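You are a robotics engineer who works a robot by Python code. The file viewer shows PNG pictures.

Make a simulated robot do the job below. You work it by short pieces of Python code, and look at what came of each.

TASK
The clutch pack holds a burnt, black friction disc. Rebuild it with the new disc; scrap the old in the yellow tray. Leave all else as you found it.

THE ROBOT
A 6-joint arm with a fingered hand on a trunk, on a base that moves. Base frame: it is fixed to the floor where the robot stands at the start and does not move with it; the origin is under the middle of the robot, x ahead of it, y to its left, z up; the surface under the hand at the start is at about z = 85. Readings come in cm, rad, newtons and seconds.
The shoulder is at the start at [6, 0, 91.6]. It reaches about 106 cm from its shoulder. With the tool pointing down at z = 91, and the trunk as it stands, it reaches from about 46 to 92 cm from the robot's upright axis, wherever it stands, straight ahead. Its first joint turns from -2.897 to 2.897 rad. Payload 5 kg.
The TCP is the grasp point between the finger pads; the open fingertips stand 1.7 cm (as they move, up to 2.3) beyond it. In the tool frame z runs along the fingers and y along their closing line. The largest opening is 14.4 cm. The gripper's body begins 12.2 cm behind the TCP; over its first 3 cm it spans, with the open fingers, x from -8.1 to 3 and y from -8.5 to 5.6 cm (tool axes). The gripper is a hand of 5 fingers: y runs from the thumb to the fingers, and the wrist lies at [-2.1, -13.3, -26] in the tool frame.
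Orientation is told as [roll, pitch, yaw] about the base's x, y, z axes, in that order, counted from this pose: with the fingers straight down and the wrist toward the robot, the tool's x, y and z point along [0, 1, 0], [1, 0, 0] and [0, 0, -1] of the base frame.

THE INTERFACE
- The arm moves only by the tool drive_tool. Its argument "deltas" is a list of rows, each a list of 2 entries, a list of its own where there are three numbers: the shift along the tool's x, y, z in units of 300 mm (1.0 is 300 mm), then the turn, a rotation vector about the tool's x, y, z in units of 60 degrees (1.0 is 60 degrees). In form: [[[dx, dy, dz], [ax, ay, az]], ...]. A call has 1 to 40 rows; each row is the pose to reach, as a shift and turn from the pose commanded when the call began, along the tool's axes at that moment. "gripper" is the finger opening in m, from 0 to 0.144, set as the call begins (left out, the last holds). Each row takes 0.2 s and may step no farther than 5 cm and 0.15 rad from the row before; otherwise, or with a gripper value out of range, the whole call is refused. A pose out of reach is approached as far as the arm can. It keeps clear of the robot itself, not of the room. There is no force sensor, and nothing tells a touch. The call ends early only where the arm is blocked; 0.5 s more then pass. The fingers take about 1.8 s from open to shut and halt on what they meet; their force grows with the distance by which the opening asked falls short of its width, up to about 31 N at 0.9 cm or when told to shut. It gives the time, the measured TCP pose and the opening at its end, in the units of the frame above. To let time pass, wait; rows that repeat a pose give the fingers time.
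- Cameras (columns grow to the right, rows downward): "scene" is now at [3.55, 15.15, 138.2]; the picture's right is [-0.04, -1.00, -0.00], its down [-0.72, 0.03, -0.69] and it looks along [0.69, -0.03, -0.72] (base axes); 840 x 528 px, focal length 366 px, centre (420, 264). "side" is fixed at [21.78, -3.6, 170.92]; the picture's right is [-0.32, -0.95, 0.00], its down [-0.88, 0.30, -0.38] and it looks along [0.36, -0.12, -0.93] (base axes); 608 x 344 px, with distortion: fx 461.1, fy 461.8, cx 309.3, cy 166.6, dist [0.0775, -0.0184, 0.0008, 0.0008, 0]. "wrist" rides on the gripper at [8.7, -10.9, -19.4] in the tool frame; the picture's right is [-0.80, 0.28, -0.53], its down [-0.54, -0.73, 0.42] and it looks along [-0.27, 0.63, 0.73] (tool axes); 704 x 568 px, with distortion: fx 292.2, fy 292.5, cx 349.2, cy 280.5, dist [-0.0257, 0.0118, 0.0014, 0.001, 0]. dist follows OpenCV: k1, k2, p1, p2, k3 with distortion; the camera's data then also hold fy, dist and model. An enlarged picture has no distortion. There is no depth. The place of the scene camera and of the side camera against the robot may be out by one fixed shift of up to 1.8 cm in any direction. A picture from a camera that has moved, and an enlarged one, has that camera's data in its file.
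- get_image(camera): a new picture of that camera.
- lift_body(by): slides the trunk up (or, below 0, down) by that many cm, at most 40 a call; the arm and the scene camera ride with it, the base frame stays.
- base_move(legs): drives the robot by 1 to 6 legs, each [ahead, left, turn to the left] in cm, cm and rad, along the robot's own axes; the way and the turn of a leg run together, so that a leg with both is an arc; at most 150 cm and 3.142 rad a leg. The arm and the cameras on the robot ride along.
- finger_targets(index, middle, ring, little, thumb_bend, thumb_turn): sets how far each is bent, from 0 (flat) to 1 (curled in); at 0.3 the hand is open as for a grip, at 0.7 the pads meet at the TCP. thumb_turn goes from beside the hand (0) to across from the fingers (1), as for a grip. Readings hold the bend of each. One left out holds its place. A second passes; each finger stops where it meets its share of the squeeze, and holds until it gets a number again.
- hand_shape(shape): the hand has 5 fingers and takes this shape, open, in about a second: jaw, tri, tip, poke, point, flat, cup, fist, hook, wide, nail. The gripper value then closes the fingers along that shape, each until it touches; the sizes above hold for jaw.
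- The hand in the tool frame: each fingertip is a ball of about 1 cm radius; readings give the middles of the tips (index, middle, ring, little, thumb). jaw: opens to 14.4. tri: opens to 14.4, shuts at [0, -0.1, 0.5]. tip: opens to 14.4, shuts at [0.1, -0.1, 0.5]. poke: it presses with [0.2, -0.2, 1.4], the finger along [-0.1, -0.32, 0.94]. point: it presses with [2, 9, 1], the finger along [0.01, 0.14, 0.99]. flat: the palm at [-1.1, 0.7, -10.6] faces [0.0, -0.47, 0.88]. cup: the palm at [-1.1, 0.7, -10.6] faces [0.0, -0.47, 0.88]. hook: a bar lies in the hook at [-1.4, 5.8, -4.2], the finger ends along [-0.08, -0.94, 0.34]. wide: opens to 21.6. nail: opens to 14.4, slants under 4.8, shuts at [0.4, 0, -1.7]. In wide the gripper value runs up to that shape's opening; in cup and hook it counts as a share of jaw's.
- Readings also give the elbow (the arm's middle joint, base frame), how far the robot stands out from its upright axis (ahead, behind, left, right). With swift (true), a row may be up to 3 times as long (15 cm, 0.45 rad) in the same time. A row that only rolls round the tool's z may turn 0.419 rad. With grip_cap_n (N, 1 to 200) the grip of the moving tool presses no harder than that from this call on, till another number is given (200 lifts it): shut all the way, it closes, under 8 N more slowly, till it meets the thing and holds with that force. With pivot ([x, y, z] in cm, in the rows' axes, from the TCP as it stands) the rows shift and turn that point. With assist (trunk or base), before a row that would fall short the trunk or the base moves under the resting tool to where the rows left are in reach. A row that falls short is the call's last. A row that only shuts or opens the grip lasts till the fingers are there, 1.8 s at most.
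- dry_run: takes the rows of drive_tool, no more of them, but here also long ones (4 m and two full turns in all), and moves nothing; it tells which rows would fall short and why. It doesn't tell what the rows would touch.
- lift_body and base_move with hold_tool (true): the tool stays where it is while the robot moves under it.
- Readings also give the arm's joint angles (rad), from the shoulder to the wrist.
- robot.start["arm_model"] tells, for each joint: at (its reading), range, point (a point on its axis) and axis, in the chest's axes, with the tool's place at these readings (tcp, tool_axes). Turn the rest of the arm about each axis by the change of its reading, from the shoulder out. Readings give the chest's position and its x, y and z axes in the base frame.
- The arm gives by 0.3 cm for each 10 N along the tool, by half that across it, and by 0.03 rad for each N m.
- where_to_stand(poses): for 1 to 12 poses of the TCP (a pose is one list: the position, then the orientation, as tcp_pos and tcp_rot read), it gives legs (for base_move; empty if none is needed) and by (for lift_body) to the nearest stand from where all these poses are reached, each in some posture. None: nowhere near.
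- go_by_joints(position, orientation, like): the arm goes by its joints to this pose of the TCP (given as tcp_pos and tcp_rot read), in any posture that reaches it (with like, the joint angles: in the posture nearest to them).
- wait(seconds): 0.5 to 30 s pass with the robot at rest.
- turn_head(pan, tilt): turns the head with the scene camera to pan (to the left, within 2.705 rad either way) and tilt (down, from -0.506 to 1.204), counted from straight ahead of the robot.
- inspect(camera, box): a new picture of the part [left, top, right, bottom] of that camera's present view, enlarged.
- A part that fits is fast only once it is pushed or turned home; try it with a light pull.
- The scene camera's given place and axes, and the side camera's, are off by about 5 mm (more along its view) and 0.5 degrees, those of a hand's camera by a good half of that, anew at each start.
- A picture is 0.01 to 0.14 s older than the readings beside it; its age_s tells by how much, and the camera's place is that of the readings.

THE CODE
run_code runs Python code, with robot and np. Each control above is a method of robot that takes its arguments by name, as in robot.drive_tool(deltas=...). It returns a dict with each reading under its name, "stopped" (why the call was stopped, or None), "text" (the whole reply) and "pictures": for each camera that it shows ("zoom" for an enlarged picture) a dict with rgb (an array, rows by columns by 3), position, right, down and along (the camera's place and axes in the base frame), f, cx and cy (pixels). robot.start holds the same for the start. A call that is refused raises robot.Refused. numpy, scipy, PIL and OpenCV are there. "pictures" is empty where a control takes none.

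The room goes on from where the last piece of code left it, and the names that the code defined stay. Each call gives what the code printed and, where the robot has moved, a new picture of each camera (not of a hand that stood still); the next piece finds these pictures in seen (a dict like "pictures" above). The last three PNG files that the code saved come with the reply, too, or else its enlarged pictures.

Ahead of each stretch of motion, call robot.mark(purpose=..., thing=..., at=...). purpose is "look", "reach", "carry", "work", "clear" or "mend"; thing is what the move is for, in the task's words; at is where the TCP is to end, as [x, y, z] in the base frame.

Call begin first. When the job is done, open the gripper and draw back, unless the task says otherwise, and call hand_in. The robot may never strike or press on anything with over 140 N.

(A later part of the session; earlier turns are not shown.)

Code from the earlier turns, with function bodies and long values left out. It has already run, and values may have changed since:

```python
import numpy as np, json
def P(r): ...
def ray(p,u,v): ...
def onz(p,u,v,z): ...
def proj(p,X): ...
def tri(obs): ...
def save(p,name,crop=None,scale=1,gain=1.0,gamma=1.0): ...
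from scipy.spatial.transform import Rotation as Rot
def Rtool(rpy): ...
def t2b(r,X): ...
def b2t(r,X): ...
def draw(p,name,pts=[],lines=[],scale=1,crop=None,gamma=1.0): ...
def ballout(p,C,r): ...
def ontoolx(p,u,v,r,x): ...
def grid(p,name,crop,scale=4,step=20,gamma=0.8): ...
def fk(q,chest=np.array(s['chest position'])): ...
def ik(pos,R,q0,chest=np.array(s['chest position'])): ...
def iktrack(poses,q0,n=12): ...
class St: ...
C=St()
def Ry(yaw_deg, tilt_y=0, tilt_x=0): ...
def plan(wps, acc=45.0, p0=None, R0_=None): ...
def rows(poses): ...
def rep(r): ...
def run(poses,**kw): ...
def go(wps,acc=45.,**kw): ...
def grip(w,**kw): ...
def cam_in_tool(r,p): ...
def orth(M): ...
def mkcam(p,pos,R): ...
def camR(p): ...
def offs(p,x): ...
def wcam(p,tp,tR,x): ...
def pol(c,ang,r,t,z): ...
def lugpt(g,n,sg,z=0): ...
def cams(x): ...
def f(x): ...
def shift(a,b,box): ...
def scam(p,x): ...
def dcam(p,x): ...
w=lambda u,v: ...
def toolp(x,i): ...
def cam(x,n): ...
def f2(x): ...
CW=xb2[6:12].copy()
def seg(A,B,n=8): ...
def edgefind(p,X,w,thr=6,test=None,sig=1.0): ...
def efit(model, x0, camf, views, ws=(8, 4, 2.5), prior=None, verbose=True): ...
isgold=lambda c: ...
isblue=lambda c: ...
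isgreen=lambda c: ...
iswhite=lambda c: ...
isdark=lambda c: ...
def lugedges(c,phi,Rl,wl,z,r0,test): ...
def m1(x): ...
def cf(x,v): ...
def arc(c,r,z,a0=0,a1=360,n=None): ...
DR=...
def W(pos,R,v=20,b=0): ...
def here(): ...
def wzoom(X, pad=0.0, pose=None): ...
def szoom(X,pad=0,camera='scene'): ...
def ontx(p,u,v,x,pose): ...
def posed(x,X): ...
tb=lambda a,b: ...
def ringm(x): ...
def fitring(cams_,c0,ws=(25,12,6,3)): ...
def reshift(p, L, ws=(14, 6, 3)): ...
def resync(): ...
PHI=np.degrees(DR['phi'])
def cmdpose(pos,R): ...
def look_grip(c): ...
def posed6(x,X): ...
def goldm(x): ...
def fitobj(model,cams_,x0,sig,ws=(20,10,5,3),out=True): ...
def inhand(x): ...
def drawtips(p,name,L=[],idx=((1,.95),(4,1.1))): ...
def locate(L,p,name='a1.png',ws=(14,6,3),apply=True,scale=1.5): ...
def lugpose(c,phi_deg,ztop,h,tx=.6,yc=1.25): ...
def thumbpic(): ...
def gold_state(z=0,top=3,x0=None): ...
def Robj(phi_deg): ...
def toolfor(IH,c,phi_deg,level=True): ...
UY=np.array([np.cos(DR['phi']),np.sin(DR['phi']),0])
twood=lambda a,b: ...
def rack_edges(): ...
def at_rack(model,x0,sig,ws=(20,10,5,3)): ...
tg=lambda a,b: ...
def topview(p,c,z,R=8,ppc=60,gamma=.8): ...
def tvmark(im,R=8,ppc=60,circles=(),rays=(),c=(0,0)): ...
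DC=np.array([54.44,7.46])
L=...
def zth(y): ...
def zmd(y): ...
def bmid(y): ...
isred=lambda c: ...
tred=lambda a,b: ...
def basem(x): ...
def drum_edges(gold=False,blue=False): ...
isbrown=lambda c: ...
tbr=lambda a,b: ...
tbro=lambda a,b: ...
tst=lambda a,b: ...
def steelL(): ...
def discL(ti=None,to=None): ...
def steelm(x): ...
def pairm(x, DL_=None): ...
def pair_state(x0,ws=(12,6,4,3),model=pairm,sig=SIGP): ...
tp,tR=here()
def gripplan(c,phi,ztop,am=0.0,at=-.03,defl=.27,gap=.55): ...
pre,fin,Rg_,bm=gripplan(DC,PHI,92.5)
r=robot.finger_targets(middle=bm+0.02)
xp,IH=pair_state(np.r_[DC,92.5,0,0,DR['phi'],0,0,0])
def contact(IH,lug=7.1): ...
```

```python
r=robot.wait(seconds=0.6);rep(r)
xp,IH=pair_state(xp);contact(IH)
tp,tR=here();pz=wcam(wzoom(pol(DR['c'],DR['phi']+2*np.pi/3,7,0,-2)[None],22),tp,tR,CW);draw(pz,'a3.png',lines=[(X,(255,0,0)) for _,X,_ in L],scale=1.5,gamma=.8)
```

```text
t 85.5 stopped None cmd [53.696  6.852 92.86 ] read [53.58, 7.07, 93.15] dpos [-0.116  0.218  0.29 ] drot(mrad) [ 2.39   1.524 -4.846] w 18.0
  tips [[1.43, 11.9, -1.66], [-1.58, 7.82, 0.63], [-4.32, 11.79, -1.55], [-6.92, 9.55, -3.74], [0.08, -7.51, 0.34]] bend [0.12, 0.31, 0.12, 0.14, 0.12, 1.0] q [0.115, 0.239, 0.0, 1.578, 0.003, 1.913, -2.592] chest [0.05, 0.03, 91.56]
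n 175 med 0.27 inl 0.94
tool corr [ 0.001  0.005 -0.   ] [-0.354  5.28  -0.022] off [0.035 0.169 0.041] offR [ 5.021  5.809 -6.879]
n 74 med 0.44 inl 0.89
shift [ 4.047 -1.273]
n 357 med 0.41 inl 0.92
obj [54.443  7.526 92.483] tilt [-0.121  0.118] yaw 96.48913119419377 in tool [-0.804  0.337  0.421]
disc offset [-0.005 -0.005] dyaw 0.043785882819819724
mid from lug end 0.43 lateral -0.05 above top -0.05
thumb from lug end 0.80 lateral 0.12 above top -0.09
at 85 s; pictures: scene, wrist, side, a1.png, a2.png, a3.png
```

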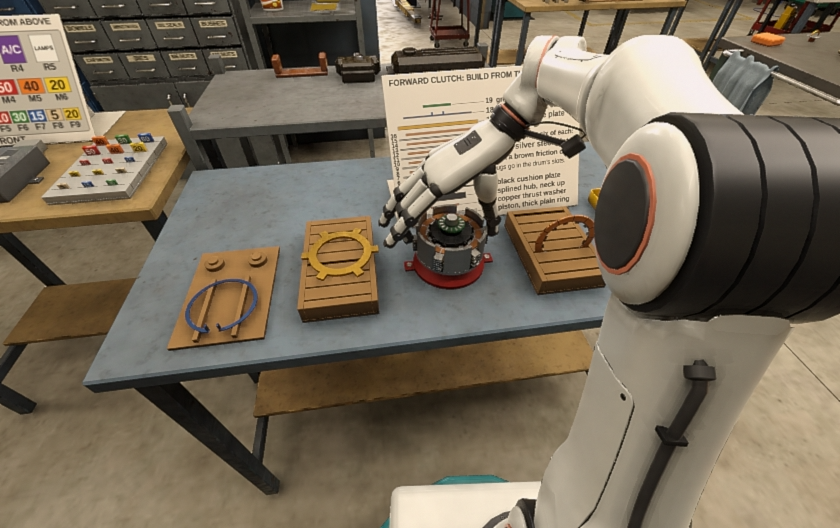

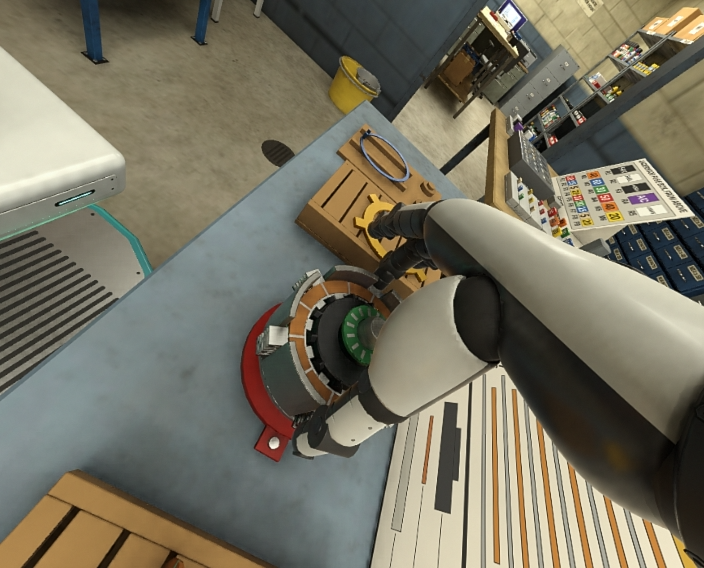

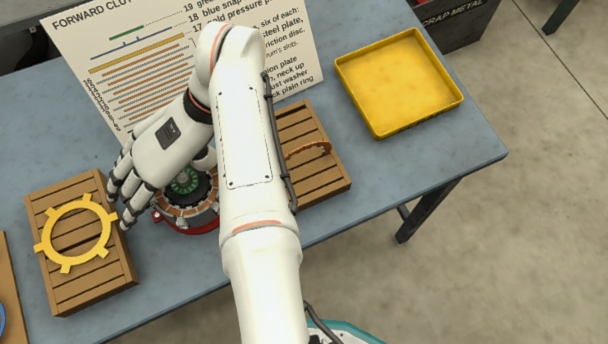

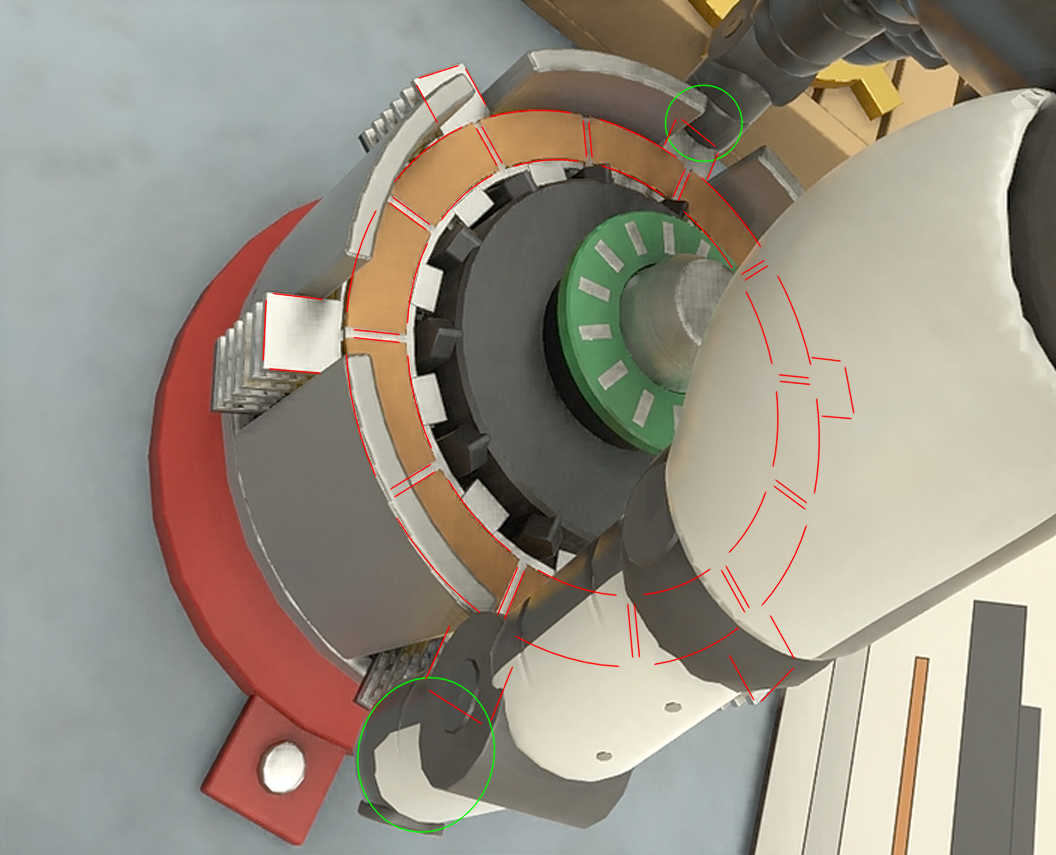

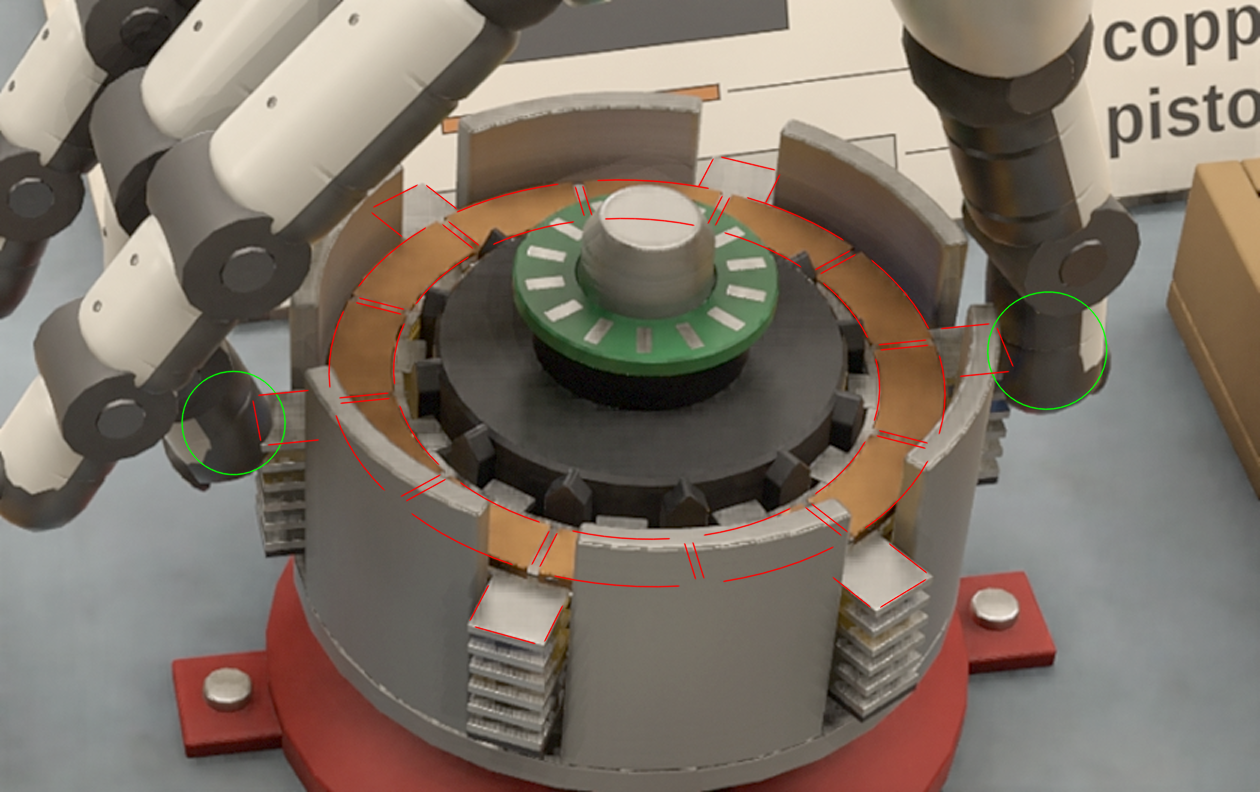

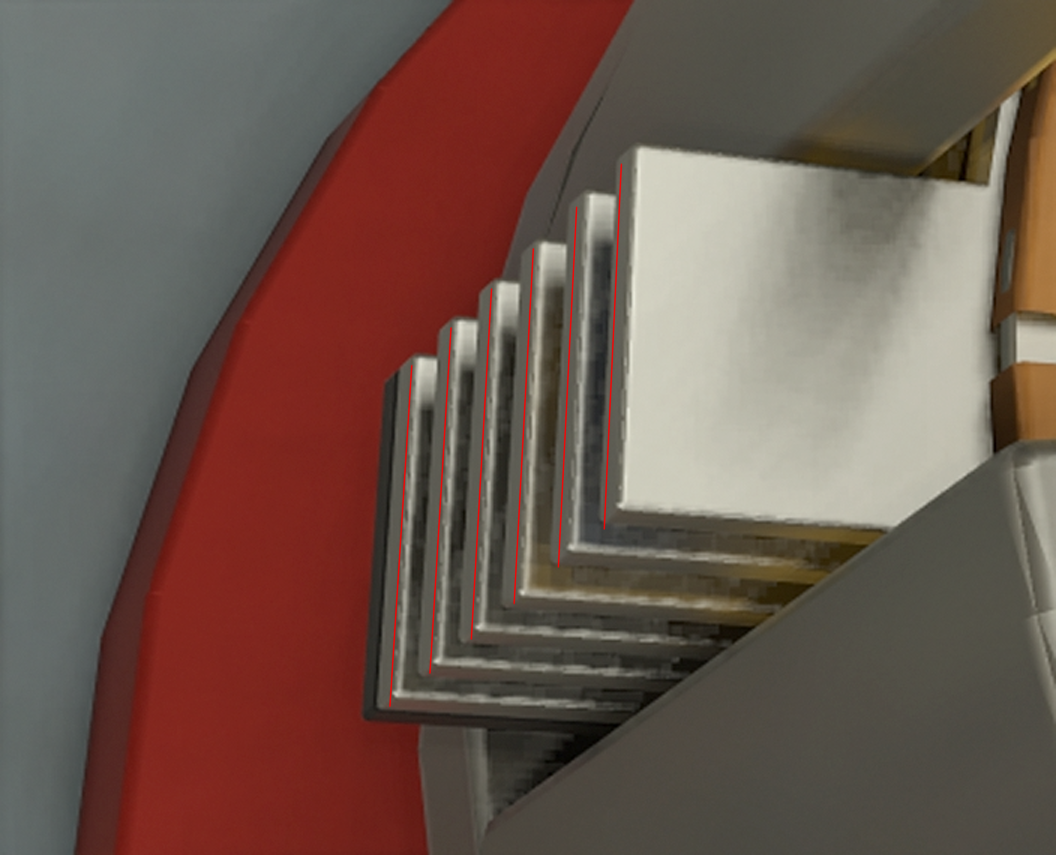

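```python
import inspect as _i
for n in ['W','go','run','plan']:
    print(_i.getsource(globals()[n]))
print({k:v for k,v in C.last.items() if k not in('pictures','text')})
xp,IH=pair_state(xp);contact(IH)
```

```text
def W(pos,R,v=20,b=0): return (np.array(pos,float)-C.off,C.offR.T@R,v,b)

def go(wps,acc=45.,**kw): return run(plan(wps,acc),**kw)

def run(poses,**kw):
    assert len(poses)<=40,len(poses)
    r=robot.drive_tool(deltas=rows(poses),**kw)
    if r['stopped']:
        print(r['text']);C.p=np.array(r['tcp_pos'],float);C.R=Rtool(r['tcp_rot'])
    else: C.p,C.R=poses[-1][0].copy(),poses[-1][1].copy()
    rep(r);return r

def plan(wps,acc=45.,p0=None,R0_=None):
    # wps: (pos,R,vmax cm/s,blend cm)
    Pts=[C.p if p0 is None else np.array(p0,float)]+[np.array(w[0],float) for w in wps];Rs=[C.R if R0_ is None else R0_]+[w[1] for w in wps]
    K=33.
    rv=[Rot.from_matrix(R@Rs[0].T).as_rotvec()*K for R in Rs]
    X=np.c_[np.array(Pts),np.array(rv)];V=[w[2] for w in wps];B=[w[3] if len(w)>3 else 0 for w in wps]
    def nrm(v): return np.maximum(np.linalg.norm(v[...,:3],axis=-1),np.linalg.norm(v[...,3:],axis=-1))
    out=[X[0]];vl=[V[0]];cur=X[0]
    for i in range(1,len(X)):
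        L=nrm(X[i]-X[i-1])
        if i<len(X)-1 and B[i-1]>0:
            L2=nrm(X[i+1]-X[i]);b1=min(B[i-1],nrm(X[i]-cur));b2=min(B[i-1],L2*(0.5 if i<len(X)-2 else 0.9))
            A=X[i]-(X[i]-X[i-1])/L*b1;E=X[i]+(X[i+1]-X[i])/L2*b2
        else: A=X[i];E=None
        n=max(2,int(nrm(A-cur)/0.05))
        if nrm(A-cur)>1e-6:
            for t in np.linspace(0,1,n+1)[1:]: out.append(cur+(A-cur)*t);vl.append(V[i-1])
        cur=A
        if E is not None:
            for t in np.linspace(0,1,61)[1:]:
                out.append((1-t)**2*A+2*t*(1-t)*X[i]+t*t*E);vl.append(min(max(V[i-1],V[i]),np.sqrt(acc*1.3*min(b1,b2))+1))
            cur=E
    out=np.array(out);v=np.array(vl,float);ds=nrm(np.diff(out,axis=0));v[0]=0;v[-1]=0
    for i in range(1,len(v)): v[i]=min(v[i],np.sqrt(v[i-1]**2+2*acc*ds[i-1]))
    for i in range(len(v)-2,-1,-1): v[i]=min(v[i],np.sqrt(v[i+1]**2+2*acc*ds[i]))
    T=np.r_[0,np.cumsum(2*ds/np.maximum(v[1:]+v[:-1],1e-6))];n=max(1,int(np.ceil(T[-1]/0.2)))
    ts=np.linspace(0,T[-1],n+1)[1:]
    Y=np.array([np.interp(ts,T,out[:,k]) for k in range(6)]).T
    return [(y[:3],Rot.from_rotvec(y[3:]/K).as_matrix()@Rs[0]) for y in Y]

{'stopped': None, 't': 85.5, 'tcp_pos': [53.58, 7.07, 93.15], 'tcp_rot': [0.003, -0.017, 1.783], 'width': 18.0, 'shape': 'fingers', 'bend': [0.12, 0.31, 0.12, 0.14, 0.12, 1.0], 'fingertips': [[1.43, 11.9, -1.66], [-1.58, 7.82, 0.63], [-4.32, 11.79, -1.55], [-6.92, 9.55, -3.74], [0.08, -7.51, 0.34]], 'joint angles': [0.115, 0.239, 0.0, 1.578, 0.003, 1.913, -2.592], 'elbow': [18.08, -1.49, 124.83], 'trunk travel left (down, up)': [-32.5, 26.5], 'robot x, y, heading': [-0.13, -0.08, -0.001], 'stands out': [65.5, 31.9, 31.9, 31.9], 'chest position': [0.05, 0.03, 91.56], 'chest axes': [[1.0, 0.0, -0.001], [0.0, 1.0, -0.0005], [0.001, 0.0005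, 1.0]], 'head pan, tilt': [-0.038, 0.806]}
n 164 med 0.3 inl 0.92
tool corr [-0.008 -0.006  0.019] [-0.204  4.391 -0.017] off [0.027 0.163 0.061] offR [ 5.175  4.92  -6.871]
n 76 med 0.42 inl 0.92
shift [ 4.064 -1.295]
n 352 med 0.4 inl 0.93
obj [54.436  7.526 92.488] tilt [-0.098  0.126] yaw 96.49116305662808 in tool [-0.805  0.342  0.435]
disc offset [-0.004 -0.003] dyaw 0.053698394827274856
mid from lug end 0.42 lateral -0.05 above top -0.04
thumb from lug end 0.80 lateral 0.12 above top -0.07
at 85 s; pictures: a1.png, a2.png
```

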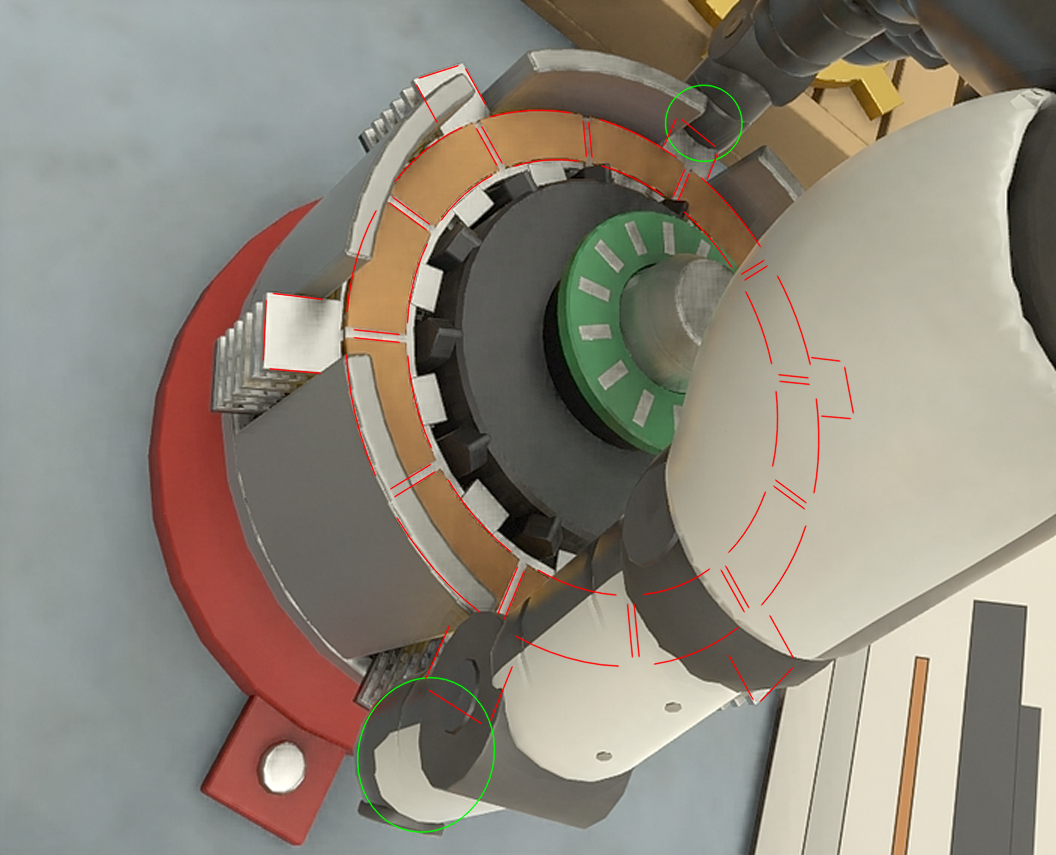

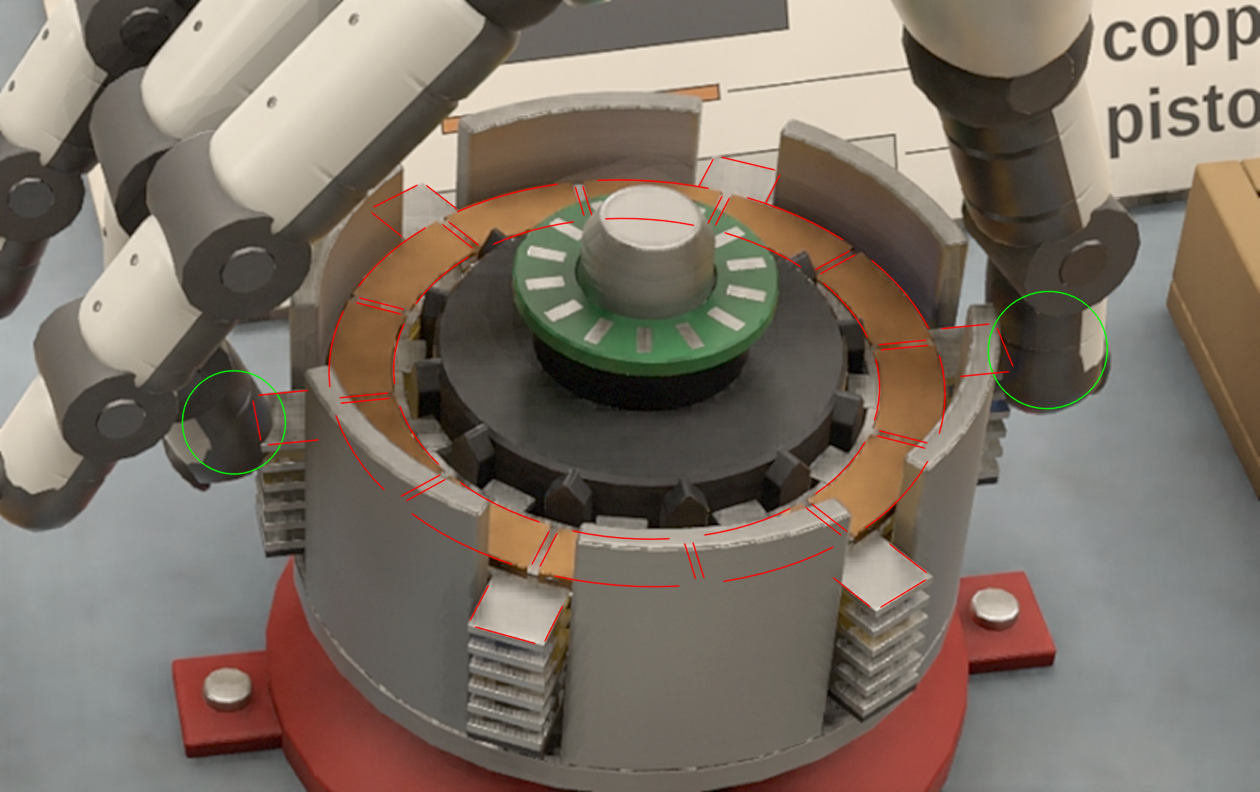

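```python
tp,tR=here()
robot.mark(purpose='carry',thing='top steel plate with friction disc',at=[float(v) for v in tp+[0,-.06,1.0]])
r=run([(C.p+[0,-.04,.15],C.R),(C.p+[0,-.06,.4],C.R),(C.p+[0,-.06,.7],C.R),(C.p+[0,-.06,1.0],C.R)])
x0=xp.copy();x0[2]+=.6
xp,IH=pair_state(x0,ws=(25,12,6,4,3));contact(IH)
```

```text
t 86.8 stopped None cmd [53.696  6.792 93.86 ] read [53.63, 7.07, 94.0] dpos [-0.066  0.278  0.14 ] drot(mrad) [ 4.346  1.946 -6.845] w 17.99
  tips [[1.37, 11.87, -1.71], [-1.57, 7.68, 0.64], [-4.32, 11.79, -1.55], [-6.92, 9.55, -3.74], [0.1, -7.43, 0.39]] bend [0.12, 0.33, 0.12, 0.14, 0.13, 1.0] q [0.115, 0.234, 0.0, 1.56, -0.009, 1.939, -2.594] chest [0.05, 0.03, 91.56]
n 177 med 0.3 inl 0.94
tool corr [-0.037  0.012 -0.057] [-1.595  4.379 -0.034] off [-0.01   0.175  0.003] offR [ 5.736  5.324 -8.891]
n 74 med 0.45 inl 0.93
shift [ 3.747 -1.339]
n 331 med 0.42 inl 0.92
obj [54.426  7.451 92.482] tilt [-0.143  0.147] yaw 96.43416923669685 in tool [-0.832  0.292  1.383]
disc offset [ 0.002 -0.009] dyaw 1.8043491663064537
mid from lug end 0.31 lateral -0.03 above top 0.91
thumb from lug end 0.70 lateral 0.18 above top 0.82
at 87 s; pictures: scene, wrist, side, a1.png, a2.png
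```

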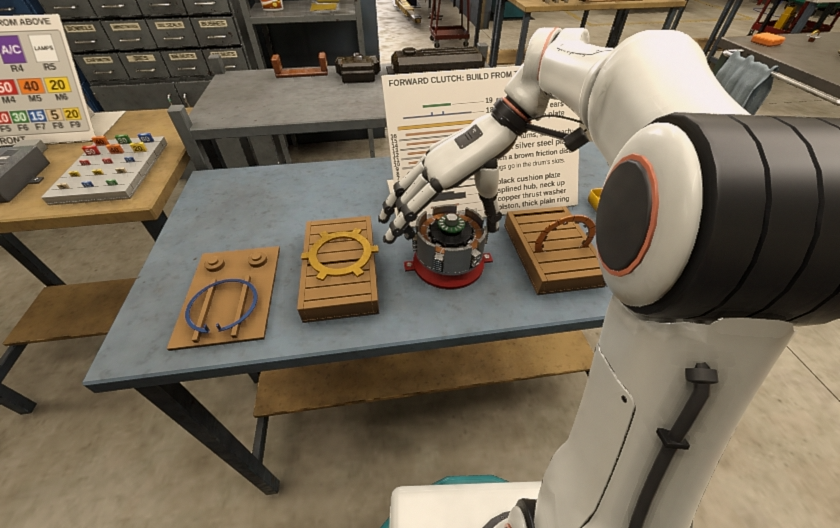

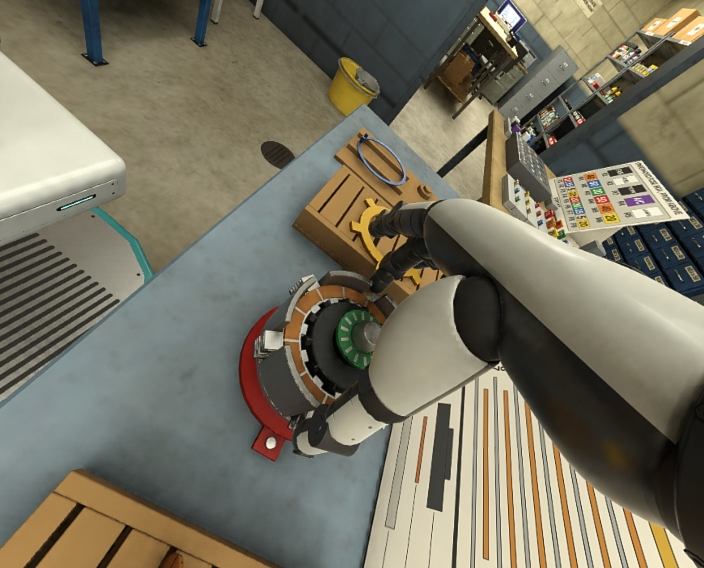

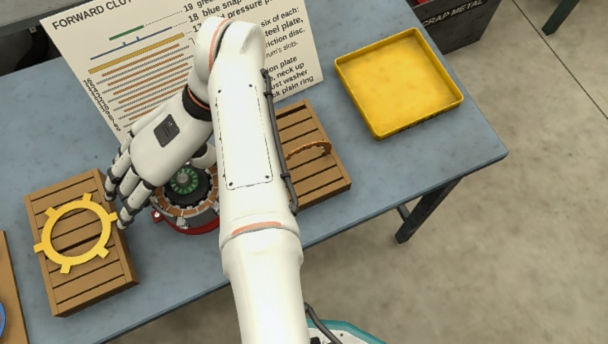

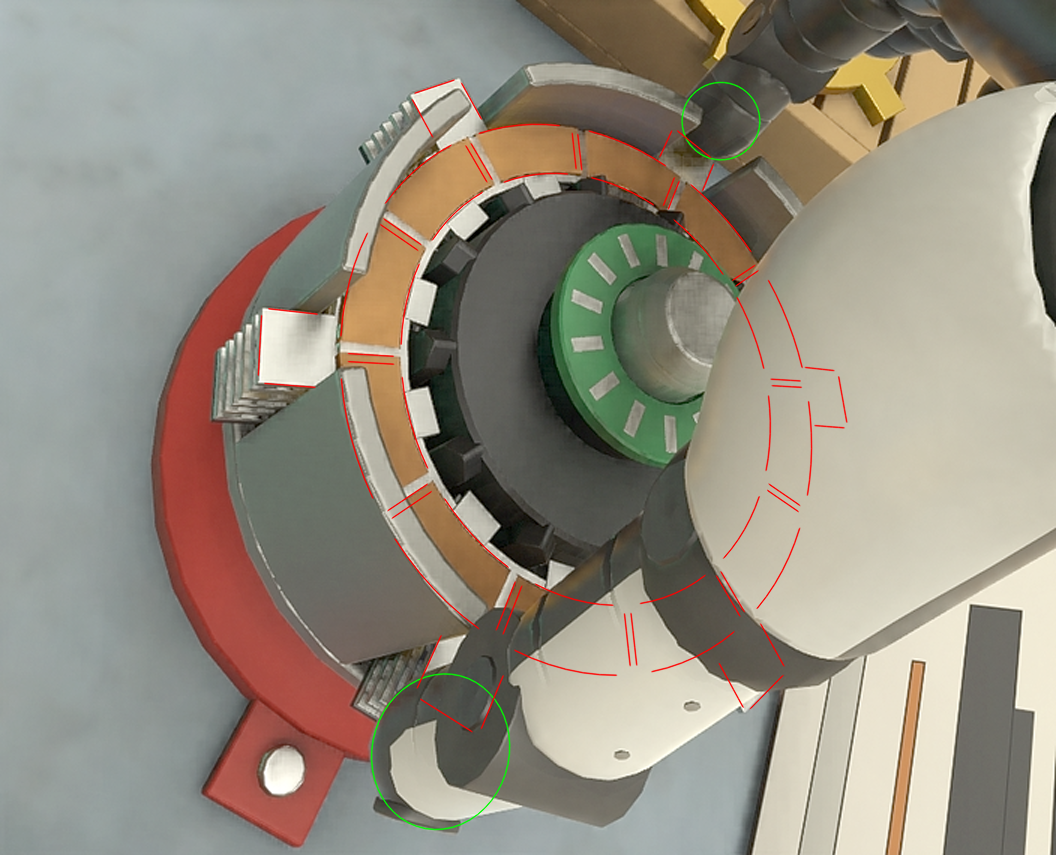

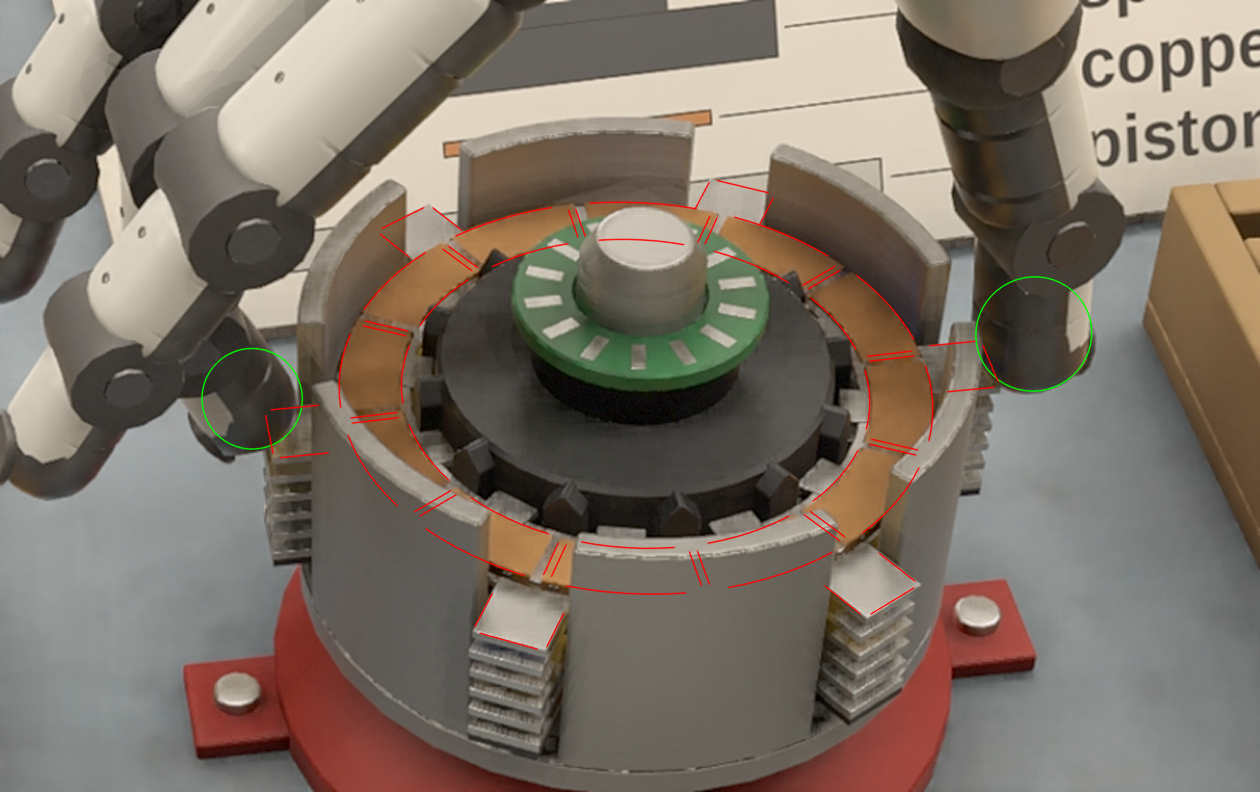

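```python
np.set_printoptions(precision=2,suppress=True,linewidth=200)
for i,(p,R,r) in enumerate(C.log):
    e=Rot.from_matrix(R.T@Rtool(r['tcp_rot'])).as_rotvec()*1000
    ft=np.array(r['fingertips'])
    print(i,r['t'],r['shape'][:4],'cmd',p,'dT',R.T@(np.array(r['tcp_pos'])-p),'rotT',np.round(e),'ix',ft[0],'mid',ft[1],'th',ft[4],'b',r['bend'][1],r['bend'][4])
for p,R,r in C.log:
    if r['shape']=='nail': print(r['t'],r['width'],r['fingertips'],r['bend'])
np.set_printoptions(precision=3,suppress=True,linewidth=200)
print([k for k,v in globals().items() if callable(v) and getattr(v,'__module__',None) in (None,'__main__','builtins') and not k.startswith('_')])
```

```text
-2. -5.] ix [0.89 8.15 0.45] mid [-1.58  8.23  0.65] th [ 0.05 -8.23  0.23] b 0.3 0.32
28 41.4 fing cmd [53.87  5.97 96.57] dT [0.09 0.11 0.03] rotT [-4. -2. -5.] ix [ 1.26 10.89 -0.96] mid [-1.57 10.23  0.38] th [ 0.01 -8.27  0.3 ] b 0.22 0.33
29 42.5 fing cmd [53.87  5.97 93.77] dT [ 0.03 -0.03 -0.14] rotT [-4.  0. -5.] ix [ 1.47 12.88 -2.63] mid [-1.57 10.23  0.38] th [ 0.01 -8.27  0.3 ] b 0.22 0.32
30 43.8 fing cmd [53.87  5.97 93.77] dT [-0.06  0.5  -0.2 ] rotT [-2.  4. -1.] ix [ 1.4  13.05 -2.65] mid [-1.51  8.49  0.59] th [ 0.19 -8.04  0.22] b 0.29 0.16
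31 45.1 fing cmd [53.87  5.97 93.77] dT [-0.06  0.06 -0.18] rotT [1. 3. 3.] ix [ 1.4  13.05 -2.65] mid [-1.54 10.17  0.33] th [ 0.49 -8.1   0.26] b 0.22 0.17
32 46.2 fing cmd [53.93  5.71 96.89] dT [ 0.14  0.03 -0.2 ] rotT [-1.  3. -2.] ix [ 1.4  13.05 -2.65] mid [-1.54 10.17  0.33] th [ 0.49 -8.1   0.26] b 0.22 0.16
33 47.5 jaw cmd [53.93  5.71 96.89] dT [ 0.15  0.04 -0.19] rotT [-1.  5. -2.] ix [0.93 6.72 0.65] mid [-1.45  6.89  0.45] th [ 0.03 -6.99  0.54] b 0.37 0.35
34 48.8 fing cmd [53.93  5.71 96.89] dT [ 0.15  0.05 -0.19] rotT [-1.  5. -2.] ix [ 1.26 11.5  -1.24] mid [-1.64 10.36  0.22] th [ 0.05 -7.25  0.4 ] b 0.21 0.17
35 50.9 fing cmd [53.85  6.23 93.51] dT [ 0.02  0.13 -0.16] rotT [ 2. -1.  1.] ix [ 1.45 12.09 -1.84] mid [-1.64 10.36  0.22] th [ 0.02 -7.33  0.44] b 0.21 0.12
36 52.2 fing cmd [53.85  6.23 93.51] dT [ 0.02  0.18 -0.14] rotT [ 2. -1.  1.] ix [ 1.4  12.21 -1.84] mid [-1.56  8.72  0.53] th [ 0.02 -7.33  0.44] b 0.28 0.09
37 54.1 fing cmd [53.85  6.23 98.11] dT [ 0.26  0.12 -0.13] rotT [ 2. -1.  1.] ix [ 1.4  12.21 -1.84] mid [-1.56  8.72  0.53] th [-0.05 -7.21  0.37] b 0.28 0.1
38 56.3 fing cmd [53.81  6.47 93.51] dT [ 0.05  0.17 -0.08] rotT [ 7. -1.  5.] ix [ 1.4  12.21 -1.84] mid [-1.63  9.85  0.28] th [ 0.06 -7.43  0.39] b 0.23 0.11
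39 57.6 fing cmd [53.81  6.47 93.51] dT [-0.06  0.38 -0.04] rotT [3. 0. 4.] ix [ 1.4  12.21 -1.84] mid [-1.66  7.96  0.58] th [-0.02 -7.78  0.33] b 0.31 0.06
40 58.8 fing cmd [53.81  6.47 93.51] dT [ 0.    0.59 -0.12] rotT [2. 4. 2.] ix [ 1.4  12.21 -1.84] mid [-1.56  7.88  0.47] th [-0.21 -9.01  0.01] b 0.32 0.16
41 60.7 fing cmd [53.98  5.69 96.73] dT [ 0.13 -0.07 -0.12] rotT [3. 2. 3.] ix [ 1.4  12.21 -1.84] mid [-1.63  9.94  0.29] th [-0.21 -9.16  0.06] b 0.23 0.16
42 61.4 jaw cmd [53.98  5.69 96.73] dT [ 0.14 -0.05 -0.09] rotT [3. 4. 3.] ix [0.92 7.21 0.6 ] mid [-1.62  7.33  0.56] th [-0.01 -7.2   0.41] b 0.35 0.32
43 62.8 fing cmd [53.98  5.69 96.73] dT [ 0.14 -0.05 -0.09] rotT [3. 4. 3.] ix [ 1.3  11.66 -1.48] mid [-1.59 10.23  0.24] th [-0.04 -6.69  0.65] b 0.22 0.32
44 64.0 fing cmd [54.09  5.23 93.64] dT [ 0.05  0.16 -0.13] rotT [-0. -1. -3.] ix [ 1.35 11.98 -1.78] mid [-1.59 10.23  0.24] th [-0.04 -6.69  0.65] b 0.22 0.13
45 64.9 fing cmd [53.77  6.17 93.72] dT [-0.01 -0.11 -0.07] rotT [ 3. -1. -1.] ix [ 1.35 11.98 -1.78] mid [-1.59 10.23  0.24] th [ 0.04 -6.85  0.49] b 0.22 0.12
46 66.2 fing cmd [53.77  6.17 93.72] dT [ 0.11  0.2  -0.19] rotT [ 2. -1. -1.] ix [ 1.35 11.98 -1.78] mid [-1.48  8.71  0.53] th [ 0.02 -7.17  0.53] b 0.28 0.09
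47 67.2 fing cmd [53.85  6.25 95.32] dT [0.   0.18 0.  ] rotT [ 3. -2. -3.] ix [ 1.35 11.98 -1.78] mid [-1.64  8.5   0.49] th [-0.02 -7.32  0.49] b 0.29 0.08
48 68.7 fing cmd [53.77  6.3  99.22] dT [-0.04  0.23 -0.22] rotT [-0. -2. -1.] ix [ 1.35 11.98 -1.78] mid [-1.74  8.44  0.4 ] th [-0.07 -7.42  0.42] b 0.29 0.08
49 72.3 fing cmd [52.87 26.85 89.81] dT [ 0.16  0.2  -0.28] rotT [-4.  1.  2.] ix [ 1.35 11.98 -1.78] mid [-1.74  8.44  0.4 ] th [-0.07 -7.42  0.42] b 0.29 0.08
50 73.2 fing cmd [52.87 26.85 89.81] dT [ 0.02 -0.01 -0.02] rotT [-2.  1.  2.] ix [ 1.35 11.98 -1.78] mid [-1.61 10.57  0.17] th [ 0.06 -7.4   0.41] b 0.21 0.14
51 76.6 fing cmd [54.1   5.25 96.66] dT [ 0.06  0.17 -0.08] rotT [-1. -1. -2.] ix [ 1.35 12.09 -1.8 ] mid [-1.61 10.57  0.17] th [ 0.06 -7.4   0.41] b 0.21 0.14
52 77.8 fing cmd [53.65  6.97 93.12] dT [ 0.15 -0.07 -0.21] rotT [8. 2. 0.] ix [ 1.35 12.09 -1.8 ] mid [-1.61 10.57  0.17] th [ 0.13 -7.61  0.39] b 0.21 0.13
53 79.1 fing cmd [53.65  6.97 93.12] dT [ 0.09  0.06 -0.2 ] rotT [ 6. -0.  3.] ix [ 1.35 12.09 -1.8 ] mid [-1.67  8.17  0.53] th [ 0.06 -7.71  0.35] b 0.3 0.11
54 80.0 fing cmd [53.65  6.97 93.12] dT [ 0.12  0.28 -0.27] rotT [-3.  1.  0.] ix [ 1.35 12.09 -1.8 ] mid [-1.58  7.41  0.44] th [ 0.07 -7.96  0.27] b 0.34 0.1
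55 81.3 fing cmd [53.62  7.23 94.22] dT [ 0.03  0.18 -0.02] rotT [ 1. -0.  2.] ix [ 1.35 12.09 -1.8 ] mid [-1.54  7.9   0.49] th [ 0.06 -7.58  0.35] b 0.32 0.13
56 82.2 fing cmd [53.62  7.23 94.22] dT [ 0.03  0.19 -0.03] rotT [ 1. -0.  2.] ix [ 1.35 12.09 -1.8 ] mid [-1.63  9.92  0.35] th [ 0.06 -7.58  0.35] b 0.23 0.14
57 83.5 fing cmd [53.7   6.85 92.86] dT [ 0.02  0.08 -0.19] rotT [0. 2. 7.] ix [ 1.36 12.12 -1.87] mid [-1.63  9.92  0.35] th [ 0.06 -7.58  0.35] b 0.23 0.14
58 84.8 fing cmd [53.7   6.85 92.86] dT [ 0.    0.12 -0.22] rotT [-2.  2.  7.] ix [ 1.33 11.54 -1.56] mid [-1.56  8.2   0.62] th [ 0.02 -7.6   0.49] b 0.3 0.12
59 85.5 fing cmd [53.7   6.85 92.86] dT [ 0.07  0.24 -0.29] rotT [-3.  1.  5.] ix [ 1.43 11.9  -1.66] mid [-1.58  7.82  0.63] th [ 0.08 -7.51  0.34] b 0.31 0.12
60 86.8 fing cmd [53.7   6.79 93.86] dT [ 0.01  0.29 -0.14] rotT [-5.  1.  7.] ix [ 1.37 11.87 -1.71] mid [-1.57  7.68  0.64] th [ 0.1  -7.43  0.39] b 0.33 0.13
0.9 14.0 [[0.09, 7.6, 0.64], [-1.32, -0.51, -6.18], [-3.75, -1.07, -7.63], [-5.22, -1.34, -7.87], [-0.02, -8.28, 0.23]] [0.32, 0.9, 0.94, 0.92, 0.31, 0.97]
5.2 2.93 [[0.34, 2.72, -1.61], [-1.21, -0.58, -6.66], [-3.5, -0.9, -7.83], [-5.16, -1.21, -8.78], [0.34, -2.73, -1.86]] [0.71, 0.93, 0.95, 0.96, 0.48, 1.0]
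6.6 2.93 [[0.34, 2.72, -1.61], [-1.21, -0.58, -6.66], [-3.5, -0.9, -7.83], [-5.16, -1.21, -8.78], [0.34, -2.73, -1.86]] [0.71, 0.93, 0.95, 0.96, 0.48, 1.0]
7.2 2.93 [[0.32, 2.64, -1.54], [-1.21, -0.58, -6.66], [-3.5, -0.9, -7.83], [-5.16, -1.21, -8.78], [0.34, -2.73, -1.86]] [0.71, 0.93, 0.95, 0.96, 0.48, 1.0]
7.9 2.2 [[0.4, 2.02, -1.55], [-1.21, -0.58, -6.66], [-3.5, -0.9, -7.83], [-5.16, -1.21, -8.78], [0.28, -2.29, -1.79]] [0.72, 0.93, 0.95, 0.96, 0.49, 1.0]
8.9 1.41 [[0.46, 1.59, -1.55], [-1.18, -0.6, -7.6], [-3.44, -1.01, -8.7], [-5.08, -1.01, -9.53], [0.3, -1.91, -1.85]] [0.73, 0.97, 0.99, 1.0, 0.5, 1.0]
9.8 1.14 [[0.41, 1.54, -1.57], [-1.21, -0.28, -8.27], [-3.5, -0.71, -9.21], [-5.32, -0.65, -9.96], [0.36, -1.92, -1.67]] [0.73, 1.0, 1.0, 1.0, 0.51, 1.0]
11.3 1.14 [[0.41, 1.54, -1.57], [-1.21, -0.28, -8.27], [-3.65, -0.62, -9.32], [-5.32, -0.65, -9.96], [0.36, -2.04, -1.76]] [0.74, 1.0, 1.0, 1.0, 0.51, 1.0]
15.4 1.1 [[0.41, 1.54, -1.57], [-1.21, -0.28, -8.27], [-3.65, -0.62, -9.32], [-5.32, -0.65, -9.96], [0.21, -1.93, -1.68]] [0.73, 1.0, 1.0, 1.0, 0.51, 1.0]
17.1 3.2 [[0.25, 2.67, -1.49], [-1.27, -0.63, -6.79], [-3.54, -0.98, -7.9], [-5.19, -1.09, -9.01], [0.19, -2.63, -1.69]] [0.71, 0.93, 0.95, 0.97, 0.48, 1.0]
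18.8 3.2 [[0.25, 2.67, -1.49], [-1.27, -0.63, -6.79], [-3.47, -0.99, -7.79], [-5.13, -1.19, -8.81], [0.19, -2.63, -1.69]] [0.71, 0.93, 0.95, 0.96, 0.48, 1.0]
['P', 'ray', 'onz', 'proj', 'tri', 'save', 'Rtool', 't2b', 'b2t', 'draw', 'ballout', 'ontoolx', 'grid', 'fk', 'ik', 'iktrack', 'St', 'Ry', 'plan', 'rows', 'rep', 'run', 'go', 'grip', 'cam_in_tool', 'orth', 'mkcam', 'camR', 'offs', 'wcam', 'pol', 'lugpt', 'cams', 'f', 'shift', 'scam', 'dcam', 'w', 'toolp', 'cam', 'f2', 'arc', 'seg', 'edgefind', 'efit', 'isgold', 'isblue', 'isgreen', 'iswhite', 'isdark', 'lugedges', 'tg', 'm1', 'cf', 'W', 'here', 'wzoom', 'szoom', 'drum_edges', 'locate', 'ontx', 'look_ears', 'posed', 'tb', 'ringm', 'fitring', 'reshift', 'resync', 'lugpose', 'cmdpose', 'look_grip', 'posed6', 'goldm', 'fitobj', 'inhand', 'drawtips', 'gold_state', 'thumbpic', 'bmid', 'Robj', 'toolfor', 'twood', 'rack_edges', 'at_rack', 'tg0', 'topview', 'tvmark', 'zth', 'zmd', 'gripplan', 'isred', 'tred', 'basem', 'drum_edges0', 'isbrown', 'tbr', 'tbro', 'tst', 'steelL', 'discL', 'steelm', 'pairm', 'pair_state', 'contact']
at 87 s; pictures: none, as the robot has not moved
```

```python
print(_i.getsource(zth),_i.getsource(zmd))
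ztop=92.49
tx=-np.degrees((.56-.32)/15.4);h=.44-.20
pre,R=lugpose(DC,PHI,ztop,h,tx=tx,yc=7.43*-1+8.33+.15)
fin,_=lugpose(DC,PHI,ztop,h,tx=tx,yc=-7.43+8.10)
tp,tR=here();print(tp,pre,fin)
robot.mark(purpose='mend',thing='top steel plate with friction disc',at=[float(v) for v in fin])
rep(robot.finger_targets(middle=0.235))
up=pre.copy();up[2]=tp[2]-.1
r=go([W(up,R,6,.3),W(pre+[0,0,.05],R,5,.2),W(fin,R,3)],acc=20,grip_cap_n=200)
xp,IH=pair_state(np.r_[xp[:6],0,0,0]);contact(IH)
```

```text
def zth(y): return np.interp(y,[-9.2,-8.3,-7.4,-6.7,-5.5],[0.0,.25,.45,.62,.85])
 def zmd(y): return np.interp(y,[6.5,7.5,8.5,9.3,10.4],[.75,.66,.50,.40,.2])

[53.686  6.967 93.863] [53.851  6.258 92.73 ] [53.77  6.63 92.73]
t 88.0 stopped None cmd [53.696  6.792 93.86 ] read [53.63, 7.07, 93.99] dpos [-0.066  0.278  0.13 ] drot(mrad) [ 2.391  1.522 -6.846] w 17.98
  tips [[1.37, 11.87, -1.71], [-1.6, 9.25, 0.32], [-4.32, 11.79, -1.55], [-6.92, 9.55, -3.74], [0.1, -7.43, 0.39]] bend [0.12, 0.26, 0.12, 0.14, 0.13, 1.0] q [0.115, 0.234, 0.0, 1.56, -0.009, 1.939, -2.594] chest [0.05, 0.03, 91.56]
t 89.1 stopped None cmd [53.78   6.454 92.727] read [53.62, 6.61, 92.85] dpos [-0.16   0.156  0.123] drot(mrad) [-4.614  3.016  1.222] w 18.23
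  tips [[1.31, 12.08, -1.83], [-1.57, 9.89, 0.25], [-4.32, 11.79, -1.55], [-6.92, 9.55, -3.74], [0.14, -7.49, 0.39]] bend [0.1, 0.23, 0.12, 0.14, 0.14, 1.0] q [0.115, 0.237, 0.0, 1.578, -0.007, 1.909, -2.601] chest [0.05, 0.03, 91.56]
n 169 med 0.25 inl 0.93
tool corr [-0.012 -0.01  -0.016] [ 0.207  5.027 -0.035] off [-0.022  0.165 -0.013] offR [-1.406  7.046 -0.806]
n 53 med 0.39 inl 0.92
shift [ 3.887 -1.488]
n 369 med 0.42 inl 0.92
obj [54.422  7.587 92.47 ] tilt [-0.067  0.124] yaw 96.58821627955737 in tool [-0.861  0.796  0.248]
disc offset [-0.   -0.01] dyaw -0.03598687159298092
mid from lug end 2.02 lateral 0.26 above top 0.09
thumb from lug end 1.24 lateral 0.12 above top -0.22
at 89 s; pictures: scene, wrist, side, a1.png, a2.png
```

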